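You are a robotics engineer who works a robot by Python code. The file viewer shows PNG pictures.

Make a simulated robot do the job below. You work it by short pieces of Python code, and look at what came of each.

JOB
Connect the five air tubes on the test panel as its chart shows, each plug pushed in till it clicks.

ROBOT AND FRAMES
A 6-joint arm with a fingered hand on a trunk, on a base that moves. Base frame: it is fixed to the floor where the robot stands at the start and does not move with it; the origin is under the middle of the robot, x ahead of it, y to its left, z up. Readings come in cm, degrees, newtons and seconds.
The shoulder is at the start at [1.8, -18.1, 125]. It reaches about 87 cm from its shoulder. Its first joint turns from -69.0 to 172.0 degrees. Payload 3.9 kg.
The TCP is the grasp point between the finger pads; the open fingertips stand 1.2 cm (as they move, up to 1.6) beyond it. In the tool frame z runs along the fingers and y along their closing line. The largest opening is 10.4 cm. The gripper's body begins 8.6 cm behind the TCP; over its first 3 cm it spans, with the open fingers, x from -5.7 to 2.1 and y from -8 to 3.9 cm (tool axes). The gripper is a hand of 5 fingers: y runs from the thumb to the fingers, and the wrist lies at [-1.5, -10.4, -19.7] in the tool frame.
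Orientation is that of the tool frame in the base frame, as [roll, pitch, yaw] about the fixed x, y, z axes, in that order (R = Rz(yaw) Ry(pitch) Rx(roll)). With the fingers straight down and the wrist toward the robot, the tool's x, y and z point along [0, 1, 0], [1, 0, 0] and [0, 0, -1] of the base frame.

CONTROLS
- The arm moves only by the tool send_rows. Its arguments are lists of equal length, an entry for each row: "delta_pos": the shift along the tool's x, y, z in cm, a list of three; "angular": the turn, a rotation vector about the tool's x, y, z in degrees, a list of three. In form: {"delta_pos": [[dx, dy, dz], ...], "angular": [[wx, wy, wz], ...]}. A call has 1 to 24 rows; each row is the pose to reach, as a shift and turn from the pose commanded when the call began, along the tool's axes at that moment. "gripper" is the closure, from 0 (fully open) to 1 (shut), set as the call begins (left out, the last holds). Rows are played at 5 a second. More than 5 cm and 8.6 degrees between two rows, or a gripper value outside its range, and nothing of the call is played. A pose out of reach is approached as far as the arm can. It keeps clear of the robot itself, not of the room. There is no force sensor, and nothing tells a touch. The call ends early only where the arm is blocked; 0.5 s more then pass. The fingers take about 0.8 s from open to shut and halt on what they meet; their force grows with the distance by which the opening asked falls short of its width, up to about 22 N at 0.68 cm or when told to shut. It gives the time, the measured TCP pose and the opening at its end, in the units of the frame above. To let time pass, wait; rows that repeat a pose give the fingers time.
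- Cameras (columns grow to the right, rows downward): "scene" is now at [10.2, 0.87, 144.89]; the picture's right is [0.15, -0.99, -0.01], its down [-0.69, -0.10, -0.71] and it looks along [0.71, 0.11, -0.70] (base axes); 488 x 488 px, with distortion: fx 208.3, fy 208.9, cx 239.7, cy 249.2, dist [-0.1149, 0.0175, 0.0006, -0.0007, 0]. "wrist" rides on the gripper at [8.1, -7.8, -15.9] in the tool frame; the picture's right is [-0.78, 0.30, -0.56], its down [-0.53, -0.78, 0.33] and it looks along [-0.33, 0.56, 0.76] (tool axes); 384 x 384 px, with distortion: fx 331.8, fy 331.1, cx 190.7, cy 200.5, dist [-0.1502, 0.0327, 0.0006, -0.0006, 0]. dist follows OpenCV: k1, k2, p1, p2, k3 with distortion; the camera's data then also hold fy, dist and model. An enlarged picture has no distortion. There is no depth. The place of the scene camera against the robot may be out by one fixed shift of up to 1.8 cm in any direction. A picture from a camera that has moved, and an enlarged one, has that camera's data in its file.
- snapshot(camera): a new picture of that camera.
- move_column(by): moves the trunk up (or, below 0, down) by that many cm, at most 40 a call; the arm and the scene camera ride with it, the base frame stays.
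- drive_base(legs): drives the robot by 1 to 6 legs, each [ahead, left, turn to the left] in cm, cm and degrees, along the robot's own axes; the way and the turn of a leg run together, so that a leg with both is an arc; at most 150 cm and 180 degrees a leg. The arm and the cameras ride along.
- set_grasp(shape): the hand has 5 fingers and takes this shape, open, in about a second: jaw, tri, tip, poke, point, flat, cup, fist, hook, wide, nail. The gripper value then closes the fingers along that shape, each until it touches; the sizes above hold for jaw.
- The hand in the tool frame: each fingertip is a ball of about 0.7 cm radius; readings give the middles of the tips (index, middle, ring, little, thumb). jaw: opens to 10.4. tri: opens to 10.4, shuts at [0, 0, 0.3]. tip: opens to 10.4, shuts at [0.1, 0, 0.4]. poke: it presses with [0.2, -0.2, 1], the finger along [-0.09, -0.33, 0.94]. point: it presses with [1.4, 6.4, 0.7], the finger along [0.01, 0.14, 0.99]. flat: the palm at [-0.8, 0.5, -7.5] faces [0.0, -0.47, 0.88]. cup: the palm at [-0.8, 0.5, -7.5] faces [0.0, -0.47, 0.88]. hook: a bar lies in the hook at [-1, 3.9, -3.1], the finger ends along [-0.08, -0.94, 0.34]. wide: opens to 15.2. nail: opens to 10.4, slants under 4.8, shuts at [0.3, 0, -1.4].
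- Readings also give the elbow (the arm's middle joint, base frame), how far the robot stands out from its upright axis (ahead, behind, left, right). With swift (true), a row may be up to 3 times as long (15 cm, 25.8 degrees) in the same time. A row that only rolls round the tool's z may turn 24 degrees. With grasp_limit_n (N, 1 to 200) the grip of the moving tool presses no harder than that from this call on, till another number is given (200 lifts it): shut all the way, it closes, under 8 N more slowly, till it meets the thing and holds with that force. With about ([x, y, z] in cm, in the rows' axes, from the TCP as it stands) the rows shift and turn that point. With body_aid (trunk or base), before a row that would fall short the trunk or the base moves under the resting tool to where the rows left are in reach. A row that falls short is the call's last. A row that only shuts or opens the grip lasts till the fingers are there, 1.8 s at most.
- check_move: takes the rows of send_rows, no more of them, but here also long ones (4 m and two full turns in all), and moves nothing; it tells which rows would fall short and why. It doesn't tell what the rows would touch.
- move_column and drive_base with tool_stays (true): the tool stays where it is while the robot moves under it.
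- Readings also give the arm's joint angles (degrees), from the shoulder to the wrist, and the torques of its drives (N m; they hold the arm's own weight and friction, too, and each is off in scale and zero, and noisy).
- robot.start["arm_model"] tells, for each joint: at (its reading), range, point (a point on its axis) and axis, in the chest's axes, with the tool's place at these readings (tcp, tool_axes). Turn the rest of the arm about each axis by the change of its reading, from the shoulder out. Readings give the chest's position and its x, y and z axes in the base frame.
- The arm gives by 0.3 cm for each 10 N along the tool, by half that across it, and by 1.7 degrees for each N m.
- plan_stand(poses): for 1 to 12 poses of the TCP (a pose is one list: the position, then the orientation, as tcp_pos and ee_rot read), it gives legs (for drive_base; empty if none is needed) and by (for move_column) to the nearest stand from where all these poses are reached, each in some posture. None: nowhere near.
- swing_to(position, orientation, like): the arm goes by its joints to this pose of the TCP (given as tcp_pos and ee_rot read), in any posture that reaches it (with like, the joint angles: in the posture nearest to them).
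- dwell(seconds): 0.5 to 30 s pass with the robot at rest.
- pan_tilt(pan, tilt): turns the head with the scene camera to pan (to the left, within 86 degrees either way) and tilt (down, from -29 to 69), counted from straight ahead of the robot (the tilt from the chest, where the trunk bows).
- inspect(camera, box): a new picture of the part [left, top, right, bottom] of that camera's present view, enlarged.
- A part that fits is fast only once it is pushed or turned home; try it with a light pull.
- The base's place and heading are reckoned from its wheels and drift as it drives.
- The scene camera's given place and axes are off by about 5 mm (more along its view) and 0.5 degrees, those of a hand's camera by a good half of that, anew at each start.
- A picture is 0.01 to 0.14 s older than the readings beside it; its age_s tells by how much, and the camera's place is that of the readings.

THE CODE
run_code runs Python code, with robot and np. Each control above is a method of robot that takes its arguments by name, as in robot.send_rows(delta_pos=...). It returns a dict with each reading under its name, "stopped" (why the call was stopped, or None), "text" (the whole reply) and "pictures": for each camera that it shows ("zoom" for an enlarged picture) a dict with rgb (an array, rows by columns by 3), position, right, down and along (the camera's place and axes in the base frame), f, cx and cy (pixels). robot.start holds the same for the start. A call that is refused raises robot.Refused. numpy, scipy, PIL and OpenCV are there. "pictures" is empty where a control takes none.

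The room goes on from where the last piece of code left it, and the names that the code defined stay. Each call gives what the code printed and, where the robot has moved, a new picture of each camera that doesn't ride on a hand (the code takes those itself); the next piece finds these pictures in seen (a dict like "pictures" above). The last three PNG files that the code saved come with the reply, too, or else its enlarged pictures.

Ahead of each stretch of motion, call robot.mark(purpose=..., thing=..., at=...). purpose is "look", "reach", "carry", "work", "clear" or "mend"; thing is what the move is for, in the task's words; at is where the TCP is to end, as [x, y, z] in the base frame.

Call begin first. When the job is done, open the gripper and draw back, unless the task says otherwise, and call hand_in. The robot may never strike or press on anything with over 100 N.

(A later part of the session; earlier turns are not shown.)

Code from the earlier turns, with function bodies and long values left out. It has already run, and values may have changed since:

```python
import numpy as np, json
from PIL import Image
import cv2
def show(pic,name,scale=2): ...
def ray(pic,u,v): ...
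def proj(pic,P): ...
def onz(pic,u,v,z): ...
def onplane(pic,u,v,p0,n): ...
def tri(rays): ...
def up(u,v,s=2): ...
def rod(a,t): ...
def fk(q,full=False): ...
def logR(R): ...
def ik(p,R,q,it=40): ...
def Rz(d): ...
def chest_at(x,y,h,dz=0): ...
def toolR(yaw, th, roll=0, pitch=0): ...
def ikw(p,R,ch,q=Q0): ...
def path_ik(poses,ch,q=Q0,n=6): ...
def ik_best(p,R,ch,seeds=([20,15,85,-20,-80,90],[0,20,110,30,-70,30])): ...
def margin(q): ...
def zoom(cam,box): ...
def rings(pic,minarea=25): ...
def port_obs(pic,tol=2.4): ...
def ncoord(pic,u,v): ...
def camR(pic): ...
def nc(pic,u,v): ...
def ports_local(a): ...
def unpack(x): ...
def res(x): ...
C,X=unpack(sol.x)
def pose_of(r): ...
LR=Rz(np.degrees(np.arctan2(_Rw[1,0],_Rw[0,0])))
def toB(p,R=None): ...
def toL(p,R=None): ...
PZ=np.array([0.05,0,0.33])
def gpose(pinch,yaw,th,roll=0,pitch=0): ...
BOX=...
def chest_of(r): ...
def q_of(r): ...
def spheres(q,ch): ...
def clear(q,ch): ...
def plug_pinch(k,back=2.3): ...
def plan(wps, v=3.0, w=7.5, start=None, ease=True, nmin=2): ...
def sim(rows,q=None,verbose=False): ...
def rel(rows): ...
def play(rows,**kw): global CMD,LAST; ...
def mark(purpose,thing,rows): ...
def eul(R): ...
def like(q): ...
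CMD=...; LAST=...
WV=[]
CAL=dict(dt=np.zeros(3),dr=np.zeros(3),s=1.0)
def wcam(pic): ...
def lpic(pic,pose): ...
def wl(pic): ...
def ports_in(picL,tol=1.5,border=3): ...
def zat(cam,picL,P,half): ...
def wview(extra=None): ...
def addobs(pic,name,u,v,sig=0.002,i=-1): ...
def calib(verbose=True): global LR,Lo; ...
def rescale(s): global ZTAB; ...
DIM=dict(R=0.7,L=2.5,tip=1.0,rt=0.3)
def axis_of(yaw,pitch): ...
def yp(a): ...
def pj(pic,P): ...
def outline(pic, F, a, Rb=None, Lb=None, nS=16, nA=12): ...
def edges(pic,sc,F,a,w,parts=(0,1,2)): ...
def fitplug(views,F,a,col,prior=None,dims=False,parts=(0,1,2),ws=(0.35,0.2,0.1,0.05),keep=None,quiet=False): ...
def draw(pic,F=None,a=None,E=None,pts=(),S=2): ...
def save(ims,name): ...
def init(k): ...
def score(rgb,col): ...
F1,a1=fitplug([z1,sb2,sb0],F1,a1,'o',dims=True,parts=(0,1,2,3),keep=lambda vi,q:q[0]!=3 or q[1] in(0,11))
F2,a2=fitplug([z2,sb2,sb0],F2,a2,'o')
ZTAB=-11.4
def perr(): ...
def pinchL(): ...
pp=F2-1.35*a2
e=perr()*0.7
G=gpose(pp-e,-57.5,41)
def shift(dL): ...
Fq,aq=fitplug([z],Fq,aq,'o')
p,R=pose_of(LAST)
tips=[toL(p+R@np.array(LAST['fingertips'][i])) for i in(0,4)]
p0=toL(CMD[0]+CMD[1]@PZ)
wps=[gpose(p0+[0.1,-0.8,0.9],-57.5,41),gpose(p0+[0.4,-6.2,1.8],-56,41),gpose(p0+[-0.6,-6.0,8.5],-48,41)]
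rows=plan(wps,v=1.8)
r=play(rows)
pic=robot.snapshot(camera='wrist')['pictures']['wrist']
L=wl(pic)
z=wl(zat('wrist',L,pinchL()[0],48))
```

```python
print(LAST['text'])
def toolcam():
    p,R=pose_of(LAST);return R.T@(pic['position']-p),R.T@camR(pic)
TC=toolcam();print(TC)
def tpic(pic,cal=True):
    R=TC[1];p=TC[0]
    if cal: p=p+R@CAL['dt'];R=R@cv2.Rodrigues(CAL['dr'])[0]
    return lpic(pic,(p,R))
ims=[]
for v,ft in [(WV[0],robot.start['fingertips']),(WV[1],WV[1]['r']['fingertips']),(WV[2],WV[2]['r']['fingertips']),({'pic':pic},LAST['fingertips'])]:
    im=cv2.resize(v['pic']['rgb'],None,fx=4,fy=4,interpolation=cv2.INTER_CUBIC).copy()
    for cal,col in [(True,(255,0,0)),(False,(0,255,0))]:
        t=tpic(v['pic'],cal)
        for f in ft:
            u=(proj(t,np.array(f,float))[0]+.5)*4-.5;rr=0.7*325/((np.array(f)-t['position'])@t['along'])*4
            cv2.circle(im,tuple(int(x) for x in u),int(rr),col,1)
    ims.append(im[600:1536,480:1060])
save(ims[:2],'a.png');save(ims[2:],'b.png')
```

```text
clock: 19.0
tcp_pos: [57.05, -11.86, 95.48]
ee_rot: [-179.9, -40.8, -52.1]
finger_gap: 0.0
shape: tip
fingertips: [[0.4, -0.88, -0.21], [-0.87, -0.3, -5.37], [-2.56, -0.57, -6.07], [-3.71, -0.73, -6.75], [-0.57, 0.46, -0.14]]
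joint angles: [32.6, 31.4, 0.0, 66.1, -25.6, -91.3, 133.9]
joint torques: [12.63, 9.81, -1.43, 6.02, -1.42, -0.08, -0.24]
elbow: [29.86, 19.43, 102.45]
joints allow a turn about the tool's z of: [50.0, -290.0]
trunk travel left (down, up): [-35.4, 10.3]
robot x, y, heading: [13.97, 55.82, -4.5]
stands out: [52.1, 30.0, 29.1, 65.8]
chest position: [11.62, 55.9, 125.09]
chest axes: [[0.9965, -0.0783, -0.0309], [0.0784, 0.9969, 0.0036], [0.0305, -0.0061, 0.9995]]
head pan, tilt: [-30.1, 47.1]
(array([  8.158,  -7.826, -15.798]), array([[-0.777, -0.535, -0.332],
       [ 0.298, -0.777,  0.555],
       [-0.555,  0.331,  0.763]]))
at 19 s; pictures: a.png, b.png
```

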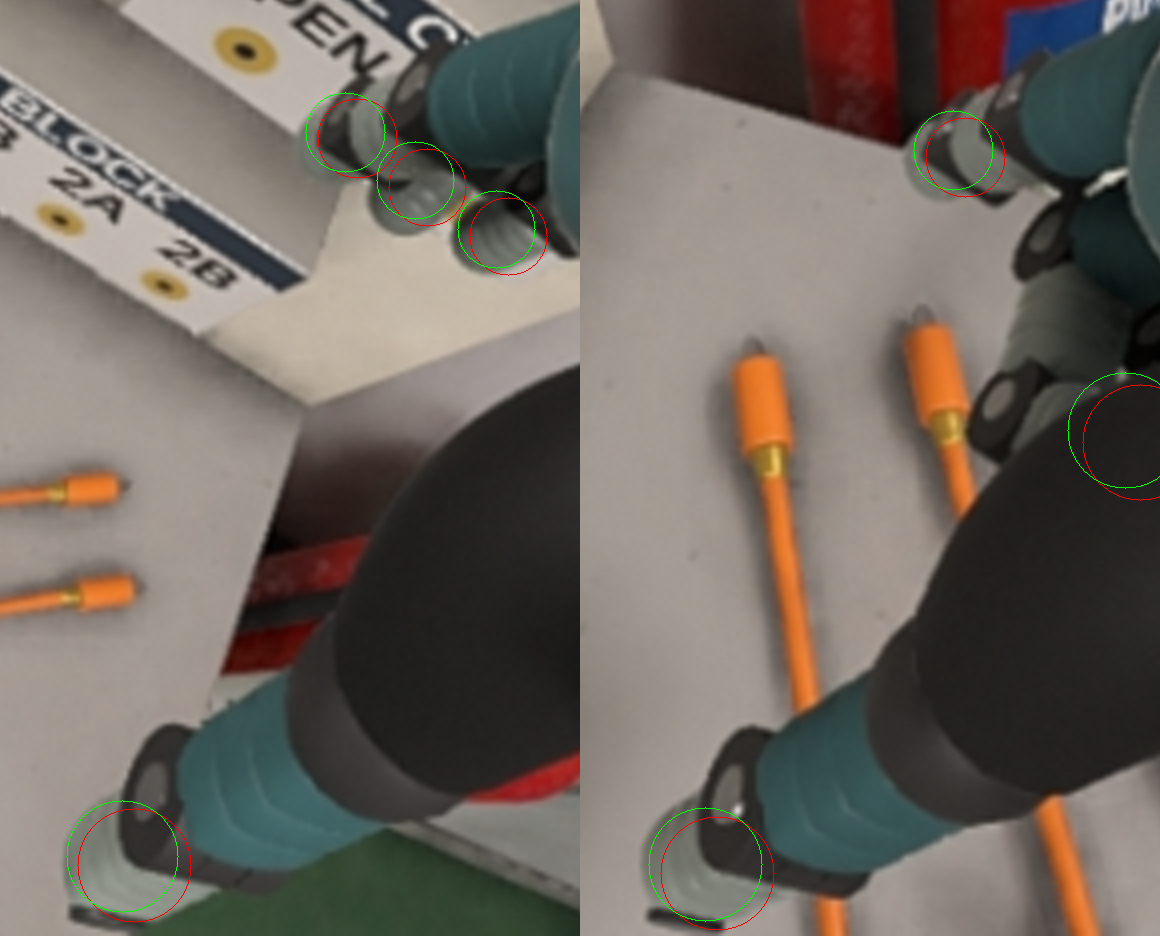

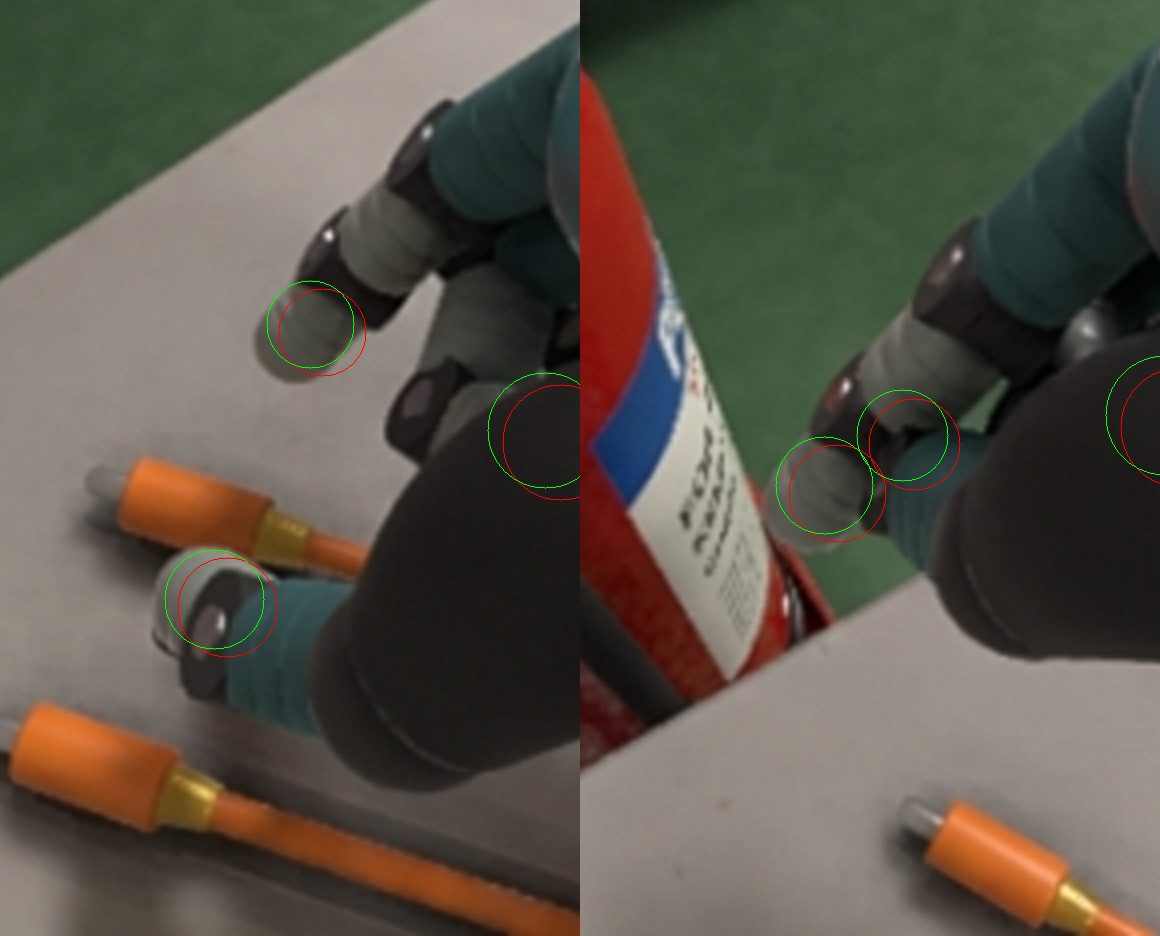

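```python
L=wl(pic)
t_=onz(L,*up(403,707),-10.7);f_=onz(L,*up(487,754),-10.7);print(t_,f_)
a_=(t_-f_)/np.linalg.norm(t_-f_)
z=wl(zat('wrist',L,t_-2*a_,40));Fq,aq=fitplug([z],t_-0.97*a_,a_,'o')
def sl(pic): return lpic(pic,C['S2'])
s=sl(zoom('scene',[262,205,342,285]))
save([draw(z,Fq,aq,fitplug.E[0]),draw(s,Fq,aq,pts=[F1,F2])],'z.png')
```

```text
[ -7.66  -19.344 -10.7  ] [ -9.387 -16.246 -10.7  ]
fit F [ -8.08 -18.69 -10.57] yaw,pitch [-62.    0.8] [] sd [0.01 0.01 0.07 0.23 1.18] n [44] rms 0.16
at 19 s; pictures: z.png
```

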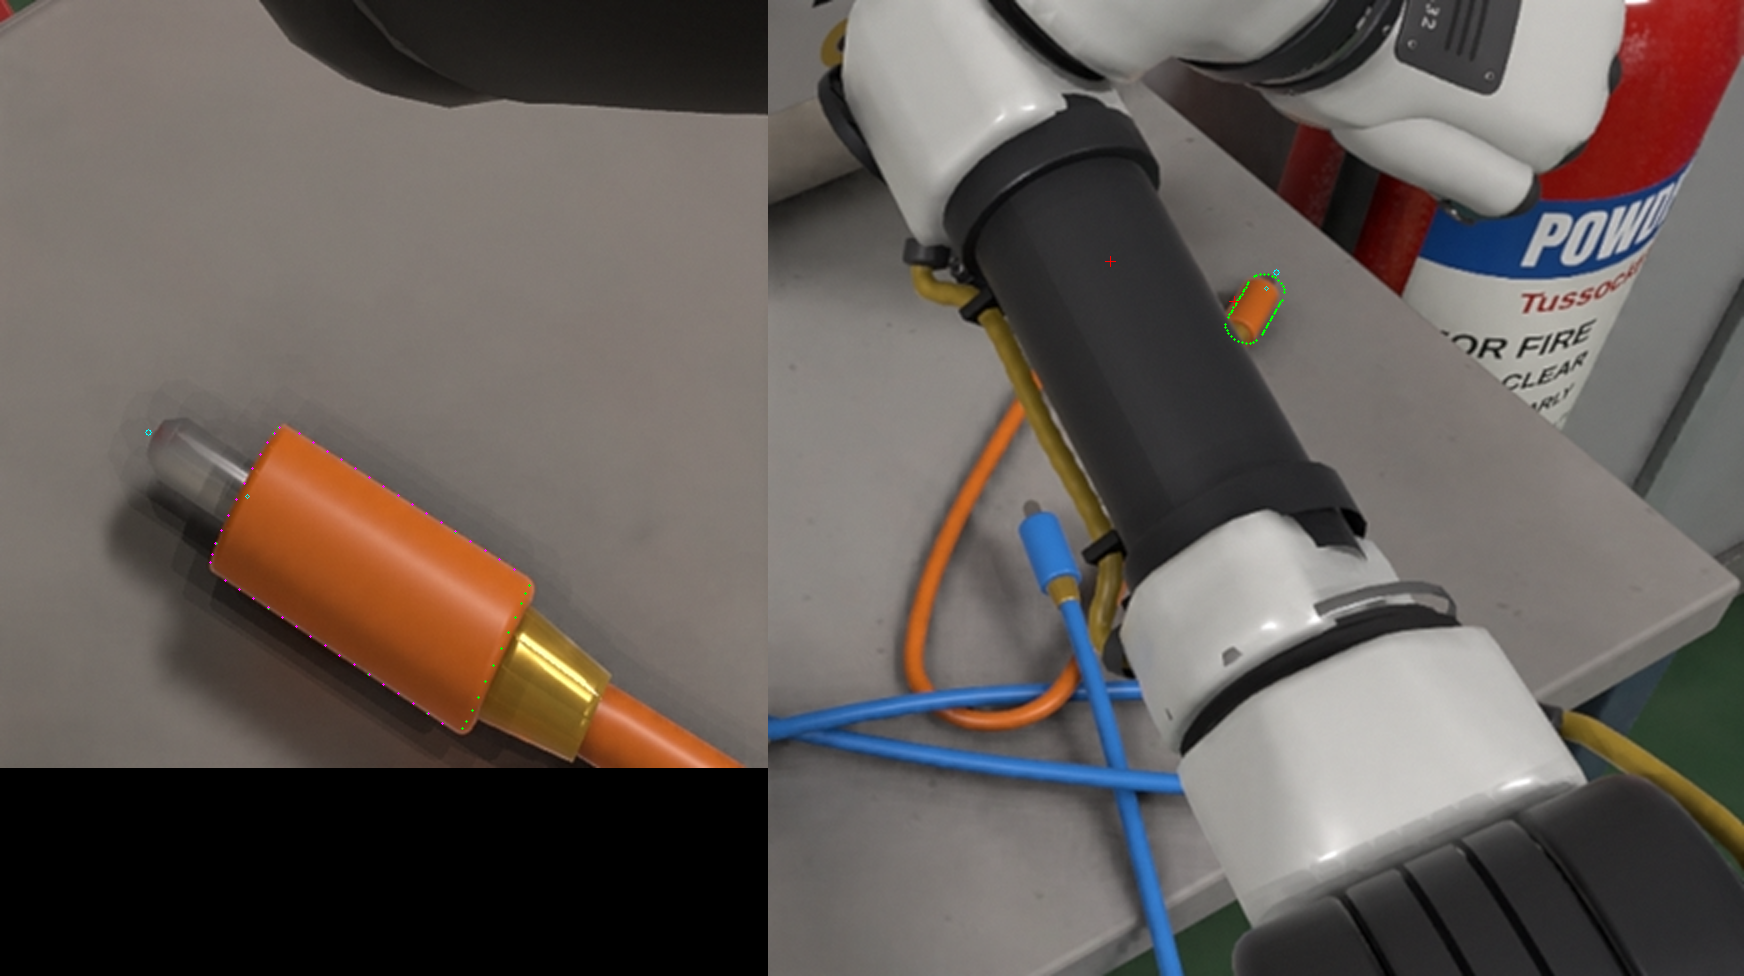

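```python
F2,a2=Fq.copy(),aq.copy()
pp=F2-1.35*a2
rows=plan([gpose(pp+[-0.6,0.8,2.6],-60,36)],v=2.0);sim(rows)
mark('mend','plug of an orange air tube',rows)
r=robot.set_grasp(shape='nail');LAST=r;print(r['fingertips'],r['finger_gap'])
r=play(rows,gripper=0.76);print(r['fingertips'])
pic=robot.snapshot(camera='wrist')['pictures']['wrist'];L=wl(pic)
z=wl(zat('wrist',L,pinchL()[0],70));Fq,aq=fitplug([z],F2,a2,'o')
p,R=pose_of(LAST);tips=[toL(p+R@np.array(LAST['fingertips'][i])) for i in(0,4)];print(tips)
save([draw(z,Fq,aq,fitplug.E[0],pts=tips)],'z.png');show(pic,'w.png')
```

```text
rows 6 clear (np.float64(1.3), 'cam', 'rail') margin 19 err 0.01 maxdq 3 q [ 38.  22.  52. -32. -96. 145.]
[[0.04, 5.5, 0.31], [-0.9, -0.34, -4.97], [-2.54, -0.76, -5.67], [-3.65, -0.85, -6.52], [-0.16, -5.52, 0.29]] 9.5
t 22.6 pinch [ -9.39 -16.66  -7.98] err [-0.08  0.04  0.01] [ 0.2 -0.1 -0. ] gap 2.58 q [ 38.  22.  54. -32. -98. 145.] stopped None
[[0.23, 1.98, -1.34], [-0.94, -0.37, -4.69], [-2.48, -0.68, -5.53], [-3.58, -0.74, -6.21], [0.21, -2.03, -1.5]]
fit F [ -8.15 -18.62 -10.62] yaw,pitch [-62.1   1. ] [] sd [0.02 0.04 0.1  0.71 1.75] n [39] rms 0.13
[array([-11.523, -16.93 ,  -6.525]), array([ -8.106, -14.83 ,  -6.396])]
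at 23 s; pictures: scene, z.png, w.png
```

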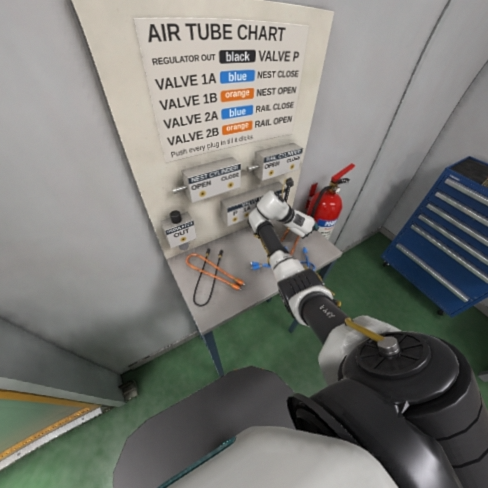

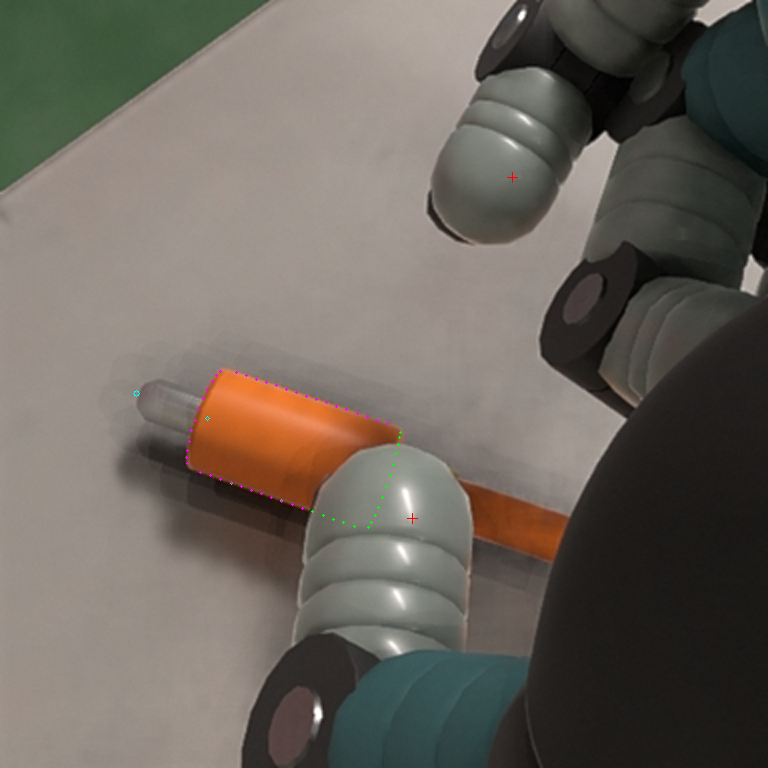

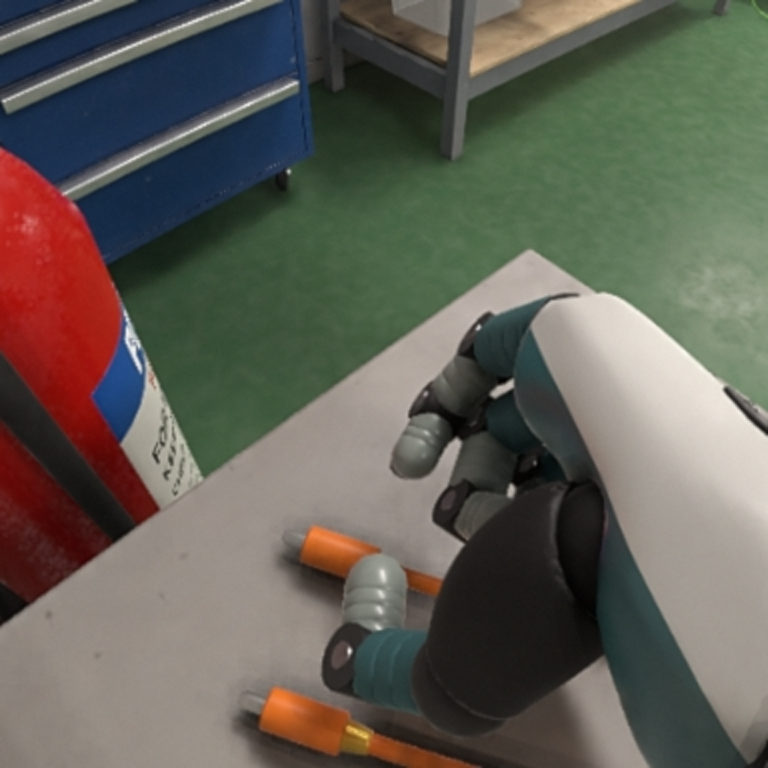

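```python
tz=tpic(z,False)
for nm,u,v,x in [('mid DIP',583,297,-0.2),('idx DIP',517,22,1.0),('thumb IP',293,726,1.1)]:
    print(nm,onplane(tz,*up(u,v),[x,0,0],np.array([1.,0,0])))
for nm,u,v,x in [('idx ball',495,182,0.23),('thumb ball',388,525,0.21)]:
    print(nm,onplane(tz,*up(u,v),[x,0,0],np.array([1.,0,0])),onplane(tpic(z,True),*up(u,v),[x,0,0],np.array([1.,0,0])))
PZ=np.array([0.25,0,-1.4])
ch=chest_of(LAST)
pp=F2-1.35*a2;pp[2]=-10.3
for th in (28,32,36,40):
    for yw in (-62,-55,-48):
        q,er=ikw(*toB(*gpose(pp,yw,th)),ch,q_of(LAST))
        S_={n_:(c_,rr) for n_,c_,rr in spheres(q,ch)}
        d={}
        for n_,c_,rr in spheres(q,ch):
            if n_ in('cam','motor','wrist'):
                dd=min(np.linalg.norm(np.maximum(0,np.maximum(np.array(lo)-c_,c_-np.array(hi))))-rr for lo,hi in BOX.values());d[n_]=round(min(d.get(n_,99),float(dd)),1)
        print(th,yw,q.round(0),d,S_['cam'][0].round(1))
```

```text
mid DIP [-0.2    0.173 -2.91 ]
idx DIP [ 1.     3.154 -2.054]
thumb IP [ 1.1   -4.517 -2.508]
idx ball [ 0.23   1.786 -1.294] [ 0.23   2.081 -0.836]
thumb ball [ 0.21  -2.192 -1.361] [ 0.21  -2.004 -0.942]
28 -62 [ 52.  22.  24. -30. -86. 147.] {'cam': -0.2, 'wrist': -0.8, 'motor': -0.8} [ -1.1 -13.5   7.4]
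28 -55 [ 44.  23.  37. -28. -87. 140.] {'cam': -0.2, 'wrist': 0.8, 'motor': 1.0} [ -1.6 -12.6   7.4]
28 -48 [ 38.  24.  47. -26. -86. 134.] {'cam': 0.3, 'wrist': 2.6, 'motor': 3.1} [ -2.3 -11.8   7.4]
32 -62 [ 48.  22.  28. -32. -87. 150.] {'cam': -0.3, 'wrist': -0.3, 'motor': -0.7} [ -1.7 -12.4   7.4]
32 -55 [ 41.  23.  40. -30. -87. 143.] {'cam': 0.3, 'wrist': 1.5, 'motor': 1.3} [ -2.3 -11.6   7.4]
32 -48 [ 36.  24.  49. -28. -85. 137.] {'cam': 1.0, 'wrist': 3.3, 'motor': 3.6} [ -3.1 -10.9   7.4]
36 -62 [ 46.  21.  32. -34. -86. 153.] {'cam': 0.2, 'wrist': 0.3, 'motor': -0.7} [ -2.3 -11.3   7.2]
36 -55 [ 39.  22.  43. -32. -85. 146.] {'cam': 0.9, 'wrist': 2.1, 'motor': 1.7} [ -3.1 -10.6   7.2]
36 -48 [ 34.  24.  51. -30. -83. 140.] {'cam': 1.8, 'wrist': 4.0, 'motor': 4.2} [ -3.9 -10.    7.2]
40 -62 [ 44.  21.  34. -37. -85. 156.] {'cam': 0.6, 'wrist': 0.8, 'motor': -0.3} [ -2.8 -10.3   7. ]
40 -55 [ 37.  22.  45. -35. -84. 150.] {'cam': 1.5, 'wrist': 2.7, 'motor': 2.3} [-3.8 -9.6  7. ]
40 -48 [ 31.  23.  53. -32. -81. 144.] {'cam': 2.5, 'wrist': 4.7, 'motor': 4.9} [-4.8 -9.   7. ]
at 23 s; pictures: none, as the robot has not moved
```

```python
PZ=np.array([0.05,0,0.6])   # real ball centres lie about 3 mm beyond the read ones
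F2=(F2+Fq)/2
pp=F2-1.3*a2;pp[2]=-10.45
rows=plan([gpose(pp+[-0.1,0.15,1.3],-58,39),gpose(pp,-58,39)],v=1.0);sim(rows)
mark('mend','plug of an orange air tube',rows)
r=robot.set_grasp(shape='tip');LAST=r
r=play([(CMD[0],CMD[1])]+rows,gripper=0.73);print(r['fingertips'],r['joint torques'])
def look(F,a,col,half=48,name='z.png',**kw):
    global pic,L,z
    pic=robot.snapshot(camera='wrist')['pictures']['wrist'];L=wl(pic)
    z=wl(zat('wrist',L,F-0.9*a,half));Fq,aq=fitplug([z],F,a,col,**kw)
    pn,R=pinchL();print('in tool: F',(R.T@(Fq-pn)).round(2),'a',(R.T@aq).round(3),'pinch to axis',(R.T@((Fq-pn)-((Fq-pn)@aq)*aq)).round(2),'behind front',((Fq-pn)@aq).round(2))
    save([draw(z,Fq,aq,fitplug.E[0],pts=[pn])],name);return Fq,aq
Fq,aq=look(F2,a2,'o')
```

```text
rows 4 clear (np.float64(1.5), 'cam', 'rail') margin 21 err 0.02 maxdq 3 q [ 37.  22.  48. -34. -90. 149.]
t 26.1 pinch [ -8.7  -17.47 -10.32] err [0.02 0.04 0.13] [0.1 0.1 0.2] gap 2.91 q [ 36.  22.  50. -34. -91. 148.] stopped None
[[0.03, 2.1, 0.4], [-0.94, -0.37, -4.69], [-2.48, -0.68, -5.53], [-3.69, -0.75, -6.13], [0.18, -2.14, 0.32]] [12.38, 5.4, -1.6, 5.14, -0.92, -0.27, -0.36]
fit F [ -8.08 -18.72 -10.68] yaw,pitch [-61.9   0.5] [] sd [0.01 0.02 0.05 0.47 1.12] n [44] rms 0.16
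in tool: F [0.85 0.14 1.16] a [0.782 0.072 0.62 ] pinch to axis [-0.24  0.04  0.29] behind front 1.4
at 26 s; pictures: scene, z.png
```

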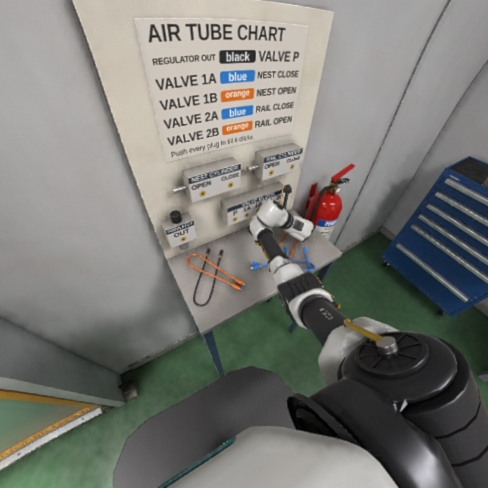

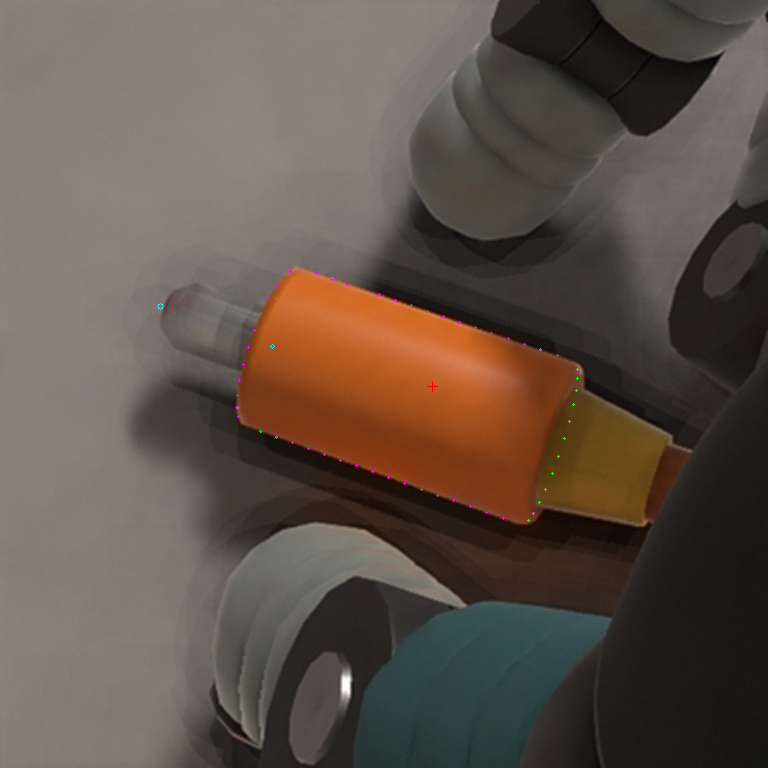

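```python
r=play([shift([0,0,0])]*2,gripper=1.0,grasp_limit_n=7);print(r['fingertips'],r['joint torques'])
Fq,aq=look(Fq,aq,'o',keep=lambda vi,q:not(q[0]==SIDE and q[1]>1) if False else True)
print([(q[0],q[1]) for q in fitplug.E[0]])
```

```text
t 27.1 pinch [ -8.69 -17.45 -10.31] err [0.03 0.06 0.14] [0.  0.1 0.1] gap 0.94 q [ 36.  22.  50. -34. -91. 148.] stopped None
[[0.07, 1.14, 0.39], [-0.94, -0.37, -4.69], [-2.48, -0.68, -5.53], [-3.69, -0.75, -6.13], [0.1, -1.37, 0.26]] [12.54, 5.41, -1.55, 4.79, -0.81, -0.31, -0.32]
fit F [ -8.67 -20.24 -13.64] yaw,pitch [-57.6  10. ] [] sd [0.04 0.07 0.15 0.79 1.57] n [32] rms 0.93
in tool: F [-0.25  1.46  4.09] a [ 0.876 -0.005  0.483] pinch to axis [-1.78  1.47  3.24] behind front 1.75
[(0, 0), (0, 1), (0, 2), (0, 3), (0, 4), (0, 5), (0, 6), (0, 7), (0, 8), (0, 9), (0, 10), (0, 11), (0, 12), (0, 13), (0, 14), (0, 15), (1, 6), (1, 10), (1, 11), (1, 13), (1, 14), (1, 15), (2, 0), (2, 1), (2, 2), (2, 3), (2, 4), (2, 5), (2, 6), (2, 7), (2, 8), (2, 9)]
at 27 s; pictures: scene, z.png
```

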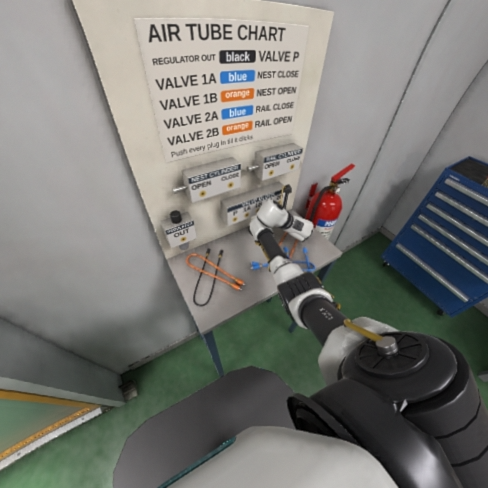

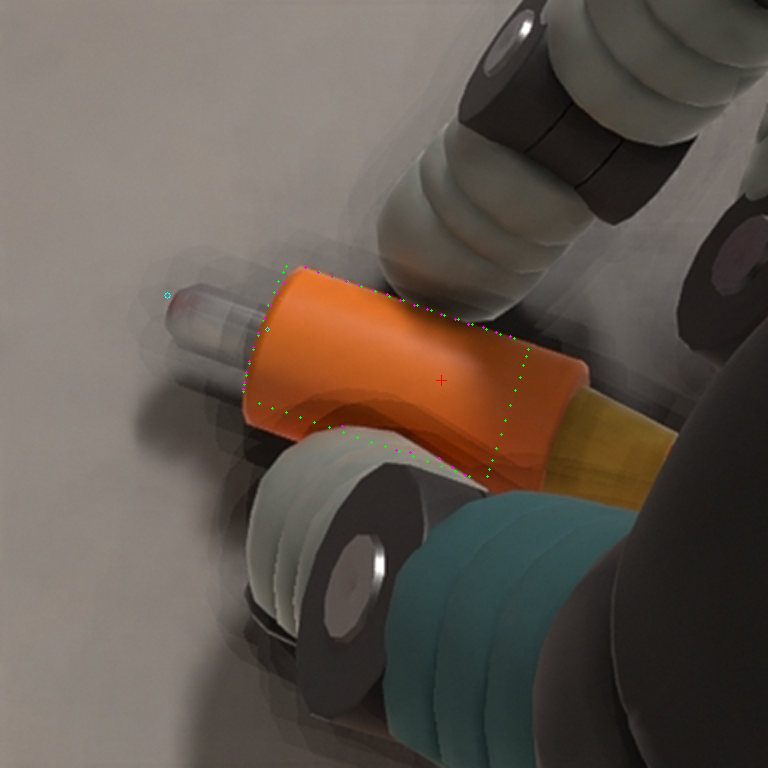

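```python
_outline=outline
def outline(pic,F,a,Rb=None,Lb=None,nS=16,nA=12):
    O=_outline(pic,F,a,Rb,Lb,nS,nA);Rb=Rb or DIM['R'];Lb=Lb or DIM['L']
    v=pic['position']-F;vr=v-(v@a)*a;d=np.linalg.norm(vr);e1=vr/d;e2=np.cross(a,e1);ph=np.arccos(Rb/d)
    s=np.linspace(-0.08,-0.3,6)
    O.append(F+np.outer(s,a)+Rb*(np.cos(ph)*e1-np.sin(ph)*e2))          # 4: front stub of the thumb's side
    t=np.linspace(ph+0.25,ph+0.6,4) if v@a<-Lb else np.linspace(ph-0.25,ph-0.6,4)
    O.append(F-Lb*a+(Rb-0.01)*(np.outer(np.cos(t),e1)+np.outer(np.sin(t),e2)))  # 5: rear corner on the far side
    return O
HELD=dict(parts=(0,2,4,5),ws=(0.25,0.12,0.06,0.04))
Fq,aq=look(F2,a2,'o',name='z0.png',**HELD)
def intool(F,a): pn,R=pinchL();return R.T@(F-pn),R.T@a
def fromtool(h): pn,R=pinchL();return pn+R@h[0],R@h[1]
H=intool(Fq,aq)
rows=[shift([0,0,0.5]),shift([0,0,1.1]),shift([0,0,1.7])]
mark('carry','orange air tube',rows)
r=play(rows);print(r['fingertips'])
Fq,aq=look(*fromtool(H),'o',**HELD)
```

```text
fit F [ -8.   -18.59 -10.53] yaw,pitch [-62.8  -1.4] [] sd [0.02 0.02 0.05 0.52 1.21] n [38] rms 0.57
in tool: F [0.9  0.02 1.02] a [0.76  0.086 0.645] pinch to axis [-0.12 -0.1   0.15] behind front 1.34
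t 28.2 pinch [ -8.61 -17.51  -8.82] err [ 0.12 -0.   -0.07] [-0.   0.3  0.2] gap 0.91 q [ 37.  22.  53. -34. -93. 146.] stopped None
[[0.15, 1.11, 0.38], [-0.87, -0.37, -5.43], [-2.5, -0.61, -6.17], [-3.57, -0.75, -6.62], [0.05, -1.33, 0.34]]
fit F [ -7.78 -18.5   -9.32] yaw,pitch [-58.7   1.5] [] sd [0.02 0.04 0.09 0.53 1.09] n [32] rms 0.64
in tool: F [ 0.68 -0.18  1.19] a [0.794 0.016 0.608] pinch to axis [-0.32 -0.2   0.43] behind front 1.26
at 28 s; pictures: scene, z0.png, z.png
```

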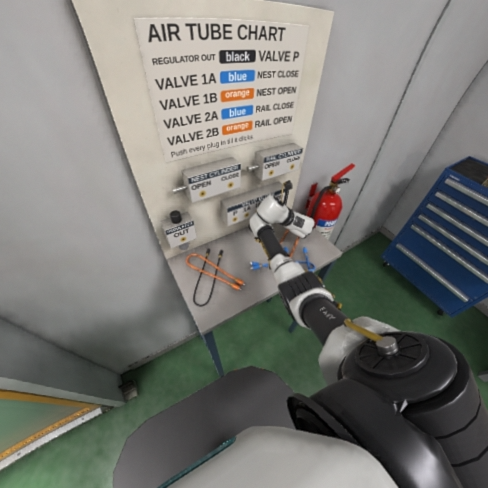

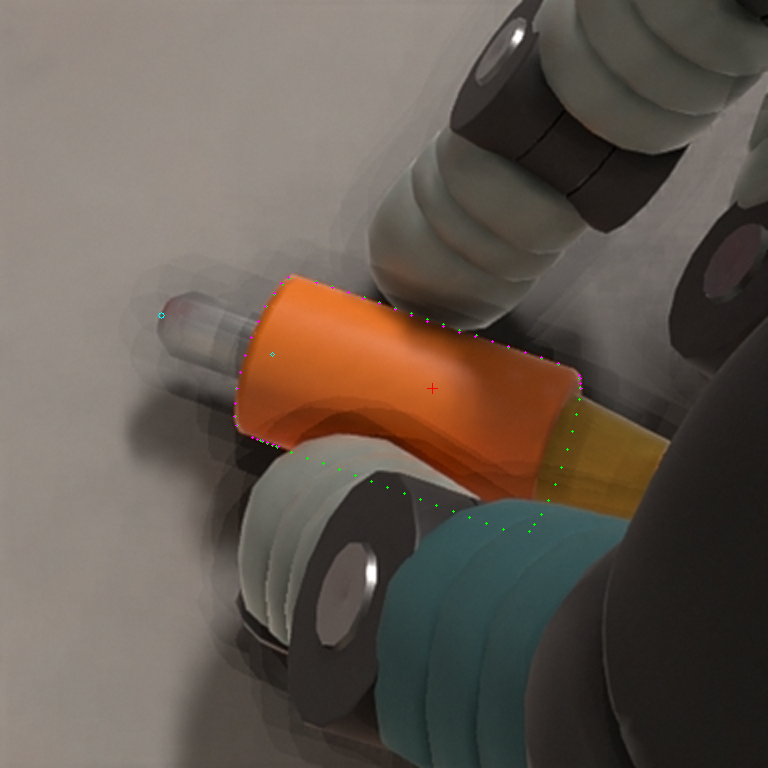

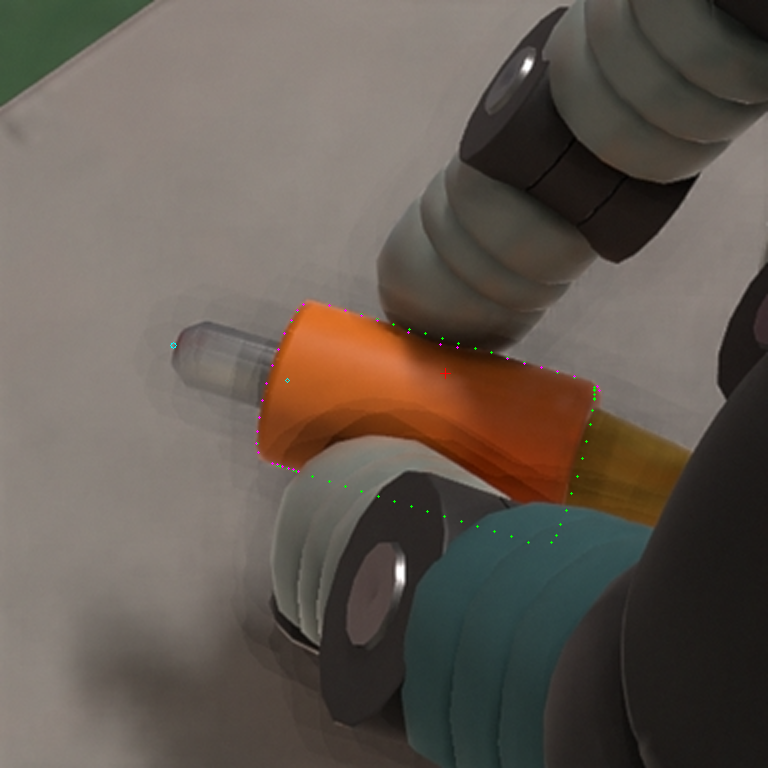

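```python
BX=[125,218,221,314]
zA=zoom('wrist',BX)
r=robot.dwell(seconds=1.0);LAST=r;print(r['clock'],r['finger_gap'],r['fingertips'])
zB=zoom('wrist',BX)
d=np.clip(128+2*(zB['rgb'].astype(int)-zA['rgb']),0,255).astype(np.uint8)
Fq,aq=look(Fq,aq,'o',**HELD)
save([draw(zA),draw(zB)],'z.png');Image.fromarray(d).save('d.png')
```

```text
29.2 0.91 [[0.15, 1.11, 0.38], [-0.87, -0.37, -5.43], [-2.5, -0.61, -6.17], [-3.57, -0.75, -6.62], [0.05, -1.33, 0.34]]
fit F [ -7.75 -18.41  -9.14] yaw,pitch [-59.5  -0.1] [] sd [0.02 0.02 0.07 0.48 1.22] n [35] rms 0.74
in tool: F [ 0.72 -0.24  1.01] a [0.777 0.03  0.629] pinch to axis [-0.2  -0.28  0.26] behind front 1.19
at 29 s; pictures: scene, z.png, d.png
```

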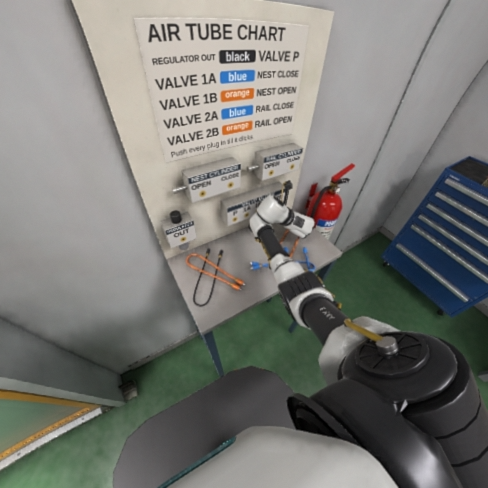

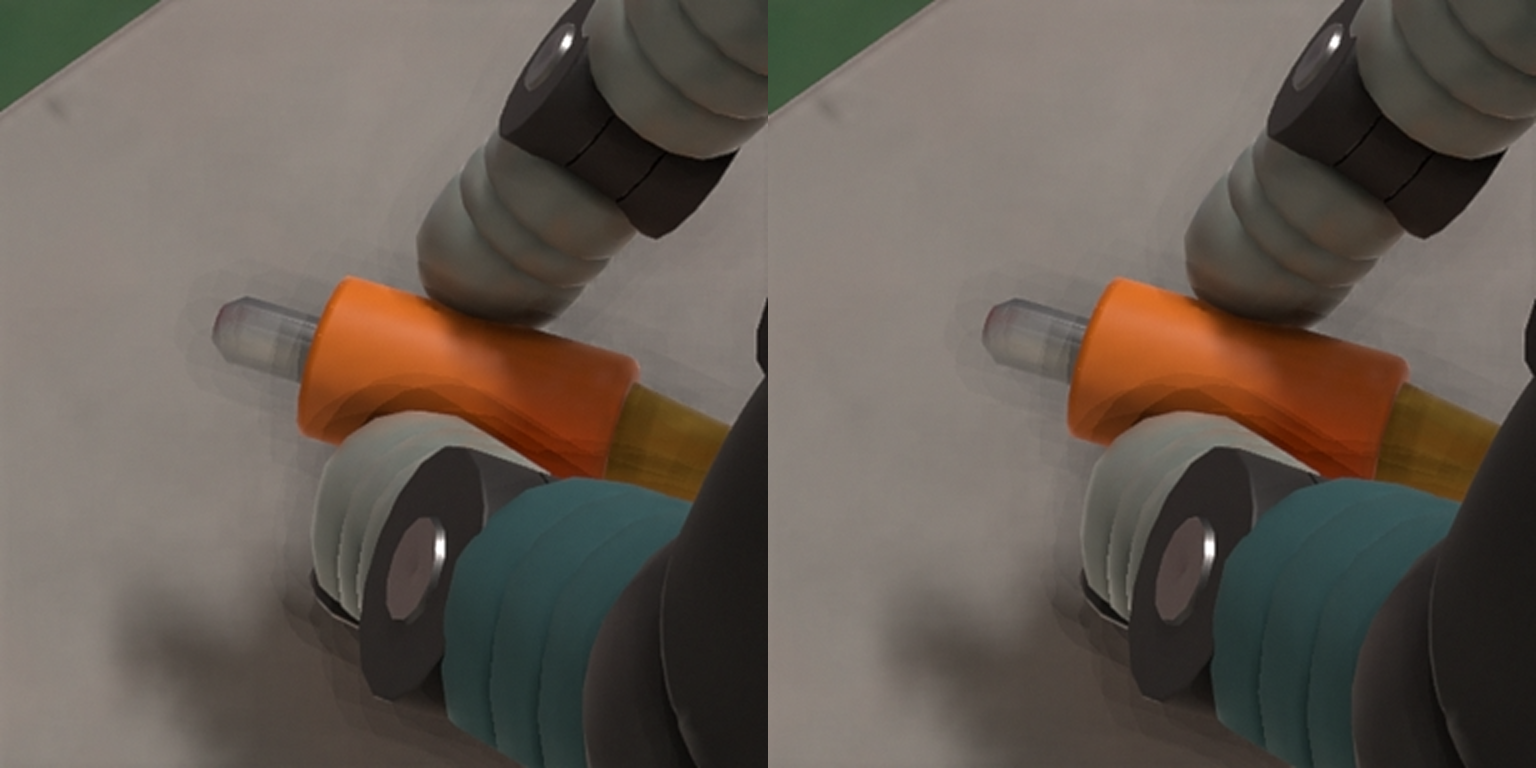

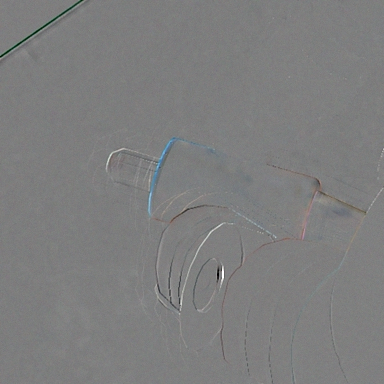

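```python
H=intool(Fq,aq)
p0=toL(CMD[0]+CMD[1]@PZ)
wps=[gpose(p0+[0.3,-4.8,0.6],-56,39),gpose(p0+[-0.6,-4.6,7.0],-46,39)]
rows=plan(wps,v=2.0);sim(rows)
mark('carry','orange air tube',rows)
r=play(rows);print(r['fingertips'])
zB=zoom('wrist',BX)
Fq,aq=look(*fromtool(H),'o',**HELD)
show(pic,'w.png');show(zoom('scene',[235,180,355,300]),'s.png')
```

```text
rows 7 clear (np.float64(1.6), 'cam', 'rail') margin 23 err 0.02 maxdq 10 q [ 32.  33.  68. -23. -92. 131.]
t 31.2 pinch [ -9.22 -21.98  -1.89] err [ 0.1   0.13 -0.14] [ 0.1  0.2 -0.1] gap 0.0 q [ 32.  32.  68. -23. -93. 131.] stopped None
[[0.17, 0.53, 0.31], [-0.84, -0.36, -4.68], [-2.51, -0.65, -5.59], [-3.64, -0.86, -6.18], [-0.03, -0.77, 0.4]]
fit F [ -8.04 -22.78  -2.15] yaw,pitch [-42.2  -7.9] [] sd [ 0.14  0.42  0.91 14.56 14.44] n [3] rms 0.69
in tool: F [ 0.93 -0.3   1.08] a [ 0.684 -0.068  0.726] pinch to axis [-0.06 -0.21  0.03] behind front 1.44
at 31 s; pictures: scene, z.png, w.png, s.png
```

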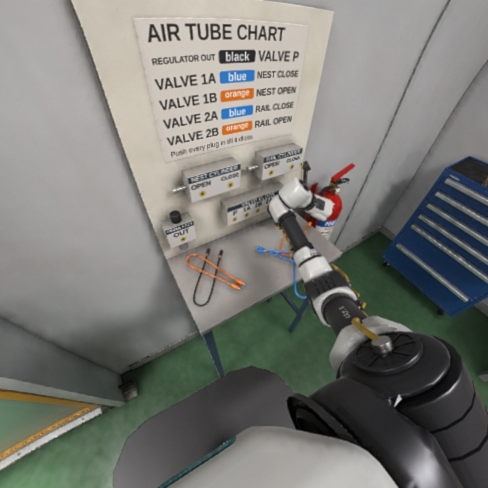

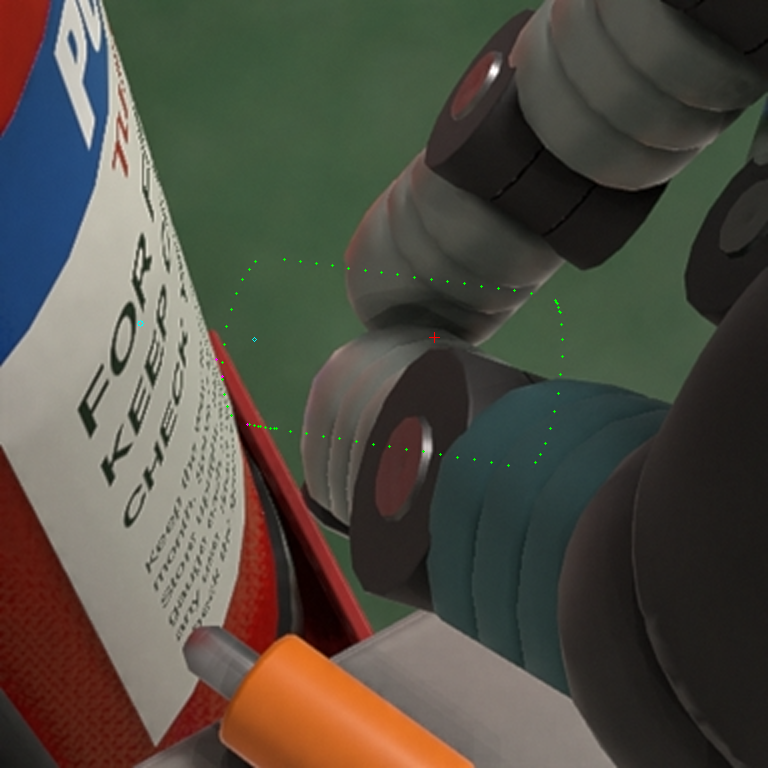

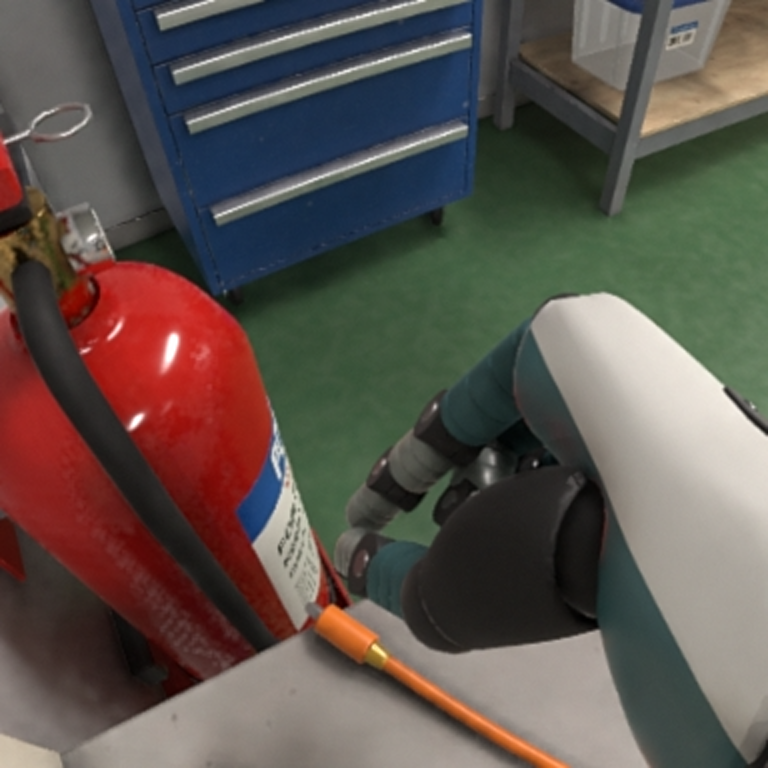

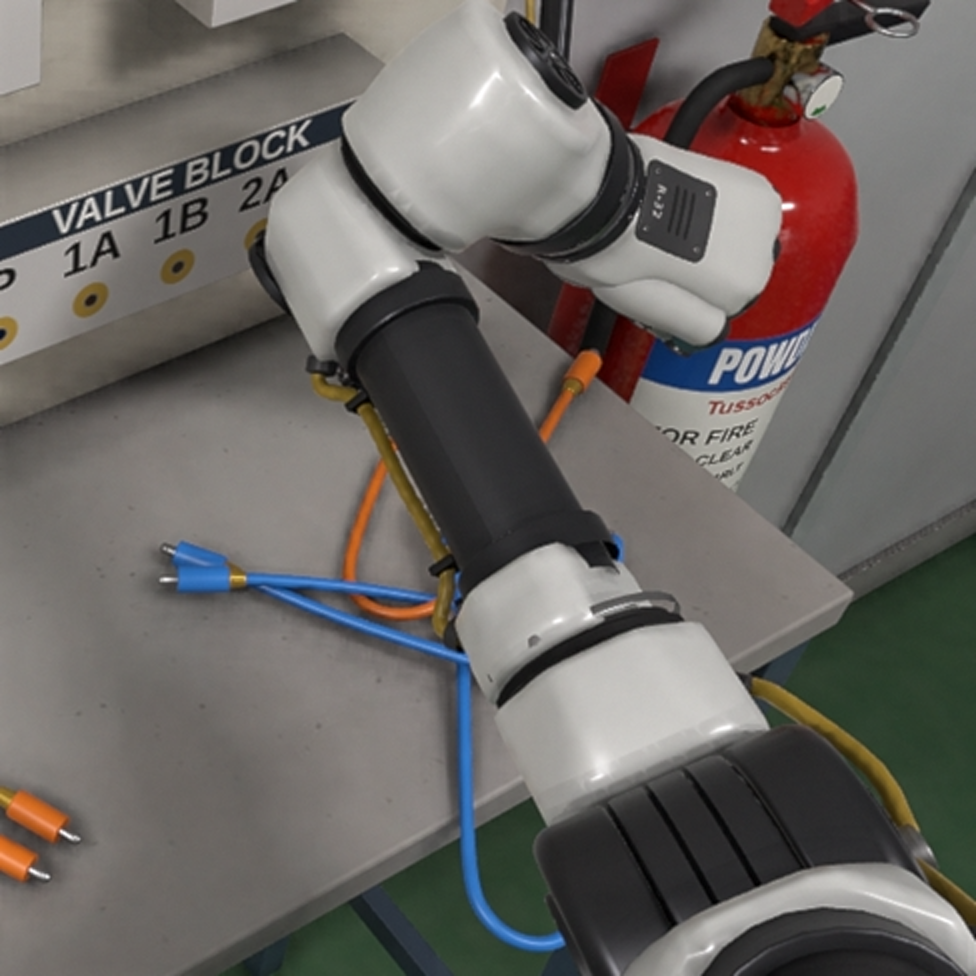

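```python
ch=chest_of(LAST)
def occl(q,pts):
    o=C['S2'][0];S_=spheres(q,ch);p,R,pt,ax=fk(q,True)
    for s in (0.3,0.6): S_.append(('ua',toL(ch[1]@(pt[2]+(pt[1]-pt[2])*s)+ch[0]),7))
    hid=np.zeros(len(pts),bool)
    for nm,c_,rr in S_:
        d=pts-o;d=d/np.linalg.norm(d,axis=1)[:,None];hid|=np.linalg.norm(np.cross(c_-o,d),axis=1)<rr+0.5
    return hid
gx,gy=np.meshgrid(np.arange(-30,-2,2.),np.arange(-22,8,2.));ROI=np.c_[gx.ravel(),gy.ravel(),np.full(gx.size,-11)]
res_=[]
for x in (-10,-18,-26):
  for y in (-10,-18,-26,-34):
    for zz_ in (0,8,16):
      for yw in (-20,10,40,70):
        q,er=ikw(*toB(*gpose([x,y,zz_],yw,39)),ch,[20,45,90,10,-80,100])
        if er<0.05 and margin(q)>5 and clear(q,ch)[0]>3: res_.append((round(occl(q,ROI).mean(),2),x,y,zz_,yw,q.round(0).tolist()))
res_.sort()
for r_ in res_[:25]: print(r_)
```

```text
(np.float64(0.0), -26, -26, 0, 70, [-1.0, 83.0, 38.0, 140.0, -72.0, -32.0])
(np.float64(0.0), -18, -34, 0, 40, [27.0, 72.0, 35.0, 99.0, -54.0, -1.0])
(np.float64(0.0), -18, -34, 8, 40, [14.0, 83.0, 47.0, 109.0, -53.0, 9.0])
(np.float64(0.0), -18, -34, 16, 40, [28.0, 85.0, 49.0, 98.0, -63.0, 17.0])
(np.float64(0.0), -18, -26, 8, 70, [55.0, 69.0, 29.0, 85.0, -88.0, -19.0])
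(np.float64(0.0), -18, -26, 16, 70, [71.0, 69.0, 31.0, 72.0, -96.0, -14.0])
(np.float64(0.0), -10, -10, 0, 70, [-2.0, 79.0, 83.0, 112.0, -42.0, 10.0])
(np.float64(0.01), -10, -18, 16, -20, [29.0, 52.0, 101.0, 5.0, -104.0, 111.0])
(np.float64(0.04), -10, -18, 8, -20, [17.0, 51.0, 101.0, 4.0, -95.0, 119.0])
(np.float64(0.13), -10, -10, 0, 10, [-19.0, 74.0, 112.0, 14.0, -59.0, 137.0])
(np.float64(0.27), -10, -18, 0, -20, [11.0, 45.0, 95.0, -3.0, -85.0, 123.0])
(np.float64(0.48), -10, -10, 8, -20, [21.0, 37.0, 108.0, -11.0, -105.0, 112.0])
(np.float64(0.51), -18, -10, 0, -20, [-13.0, 57.0, 122.0, 3.0, -97.0, 144.0])
(np.float64(0.64), -10, -10, 0, -20, [13.0, 33.0, 103.0, -15.0, -94.0, 118.0])
at 31 s; pictures: none, as the robot has not moved
```

```python
rows=plan([gpose([-10,-18,11],-18,39)],v=3);sim(rows)
mark('mend','view of the crossed air tubes',rows)
r=play(rows,gripper=0.7)
S3=robot.snapshot(camera='scene')['pictures']['scene']
Z3={'b':zoom('scene',[250,218,332,300]),'c':zoom('scene',[262,236,322,296])}
show(Z3['b'],'s.png');show(Z3['c'],'s2.png')
pic=wview();show(pic,'w.png')
```

```text
rows 6 clear (np.float64(3.2), 'pip', 'ext') margin 18 err 0.00 maxdq 8 q [ 19.  55. 103.   8. -96. 118.]
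t 33.6 pinch [ -9.89 -17.86  11.03] err [0.11 0.13 0.03] [0.1 0.1 0.1] gap 3.21 q [ 20.  53. 103.   6. -98. 117.] stopped None
ports seen []
at 34 s; pictures: scene, s.png, s2.png, w.png
```

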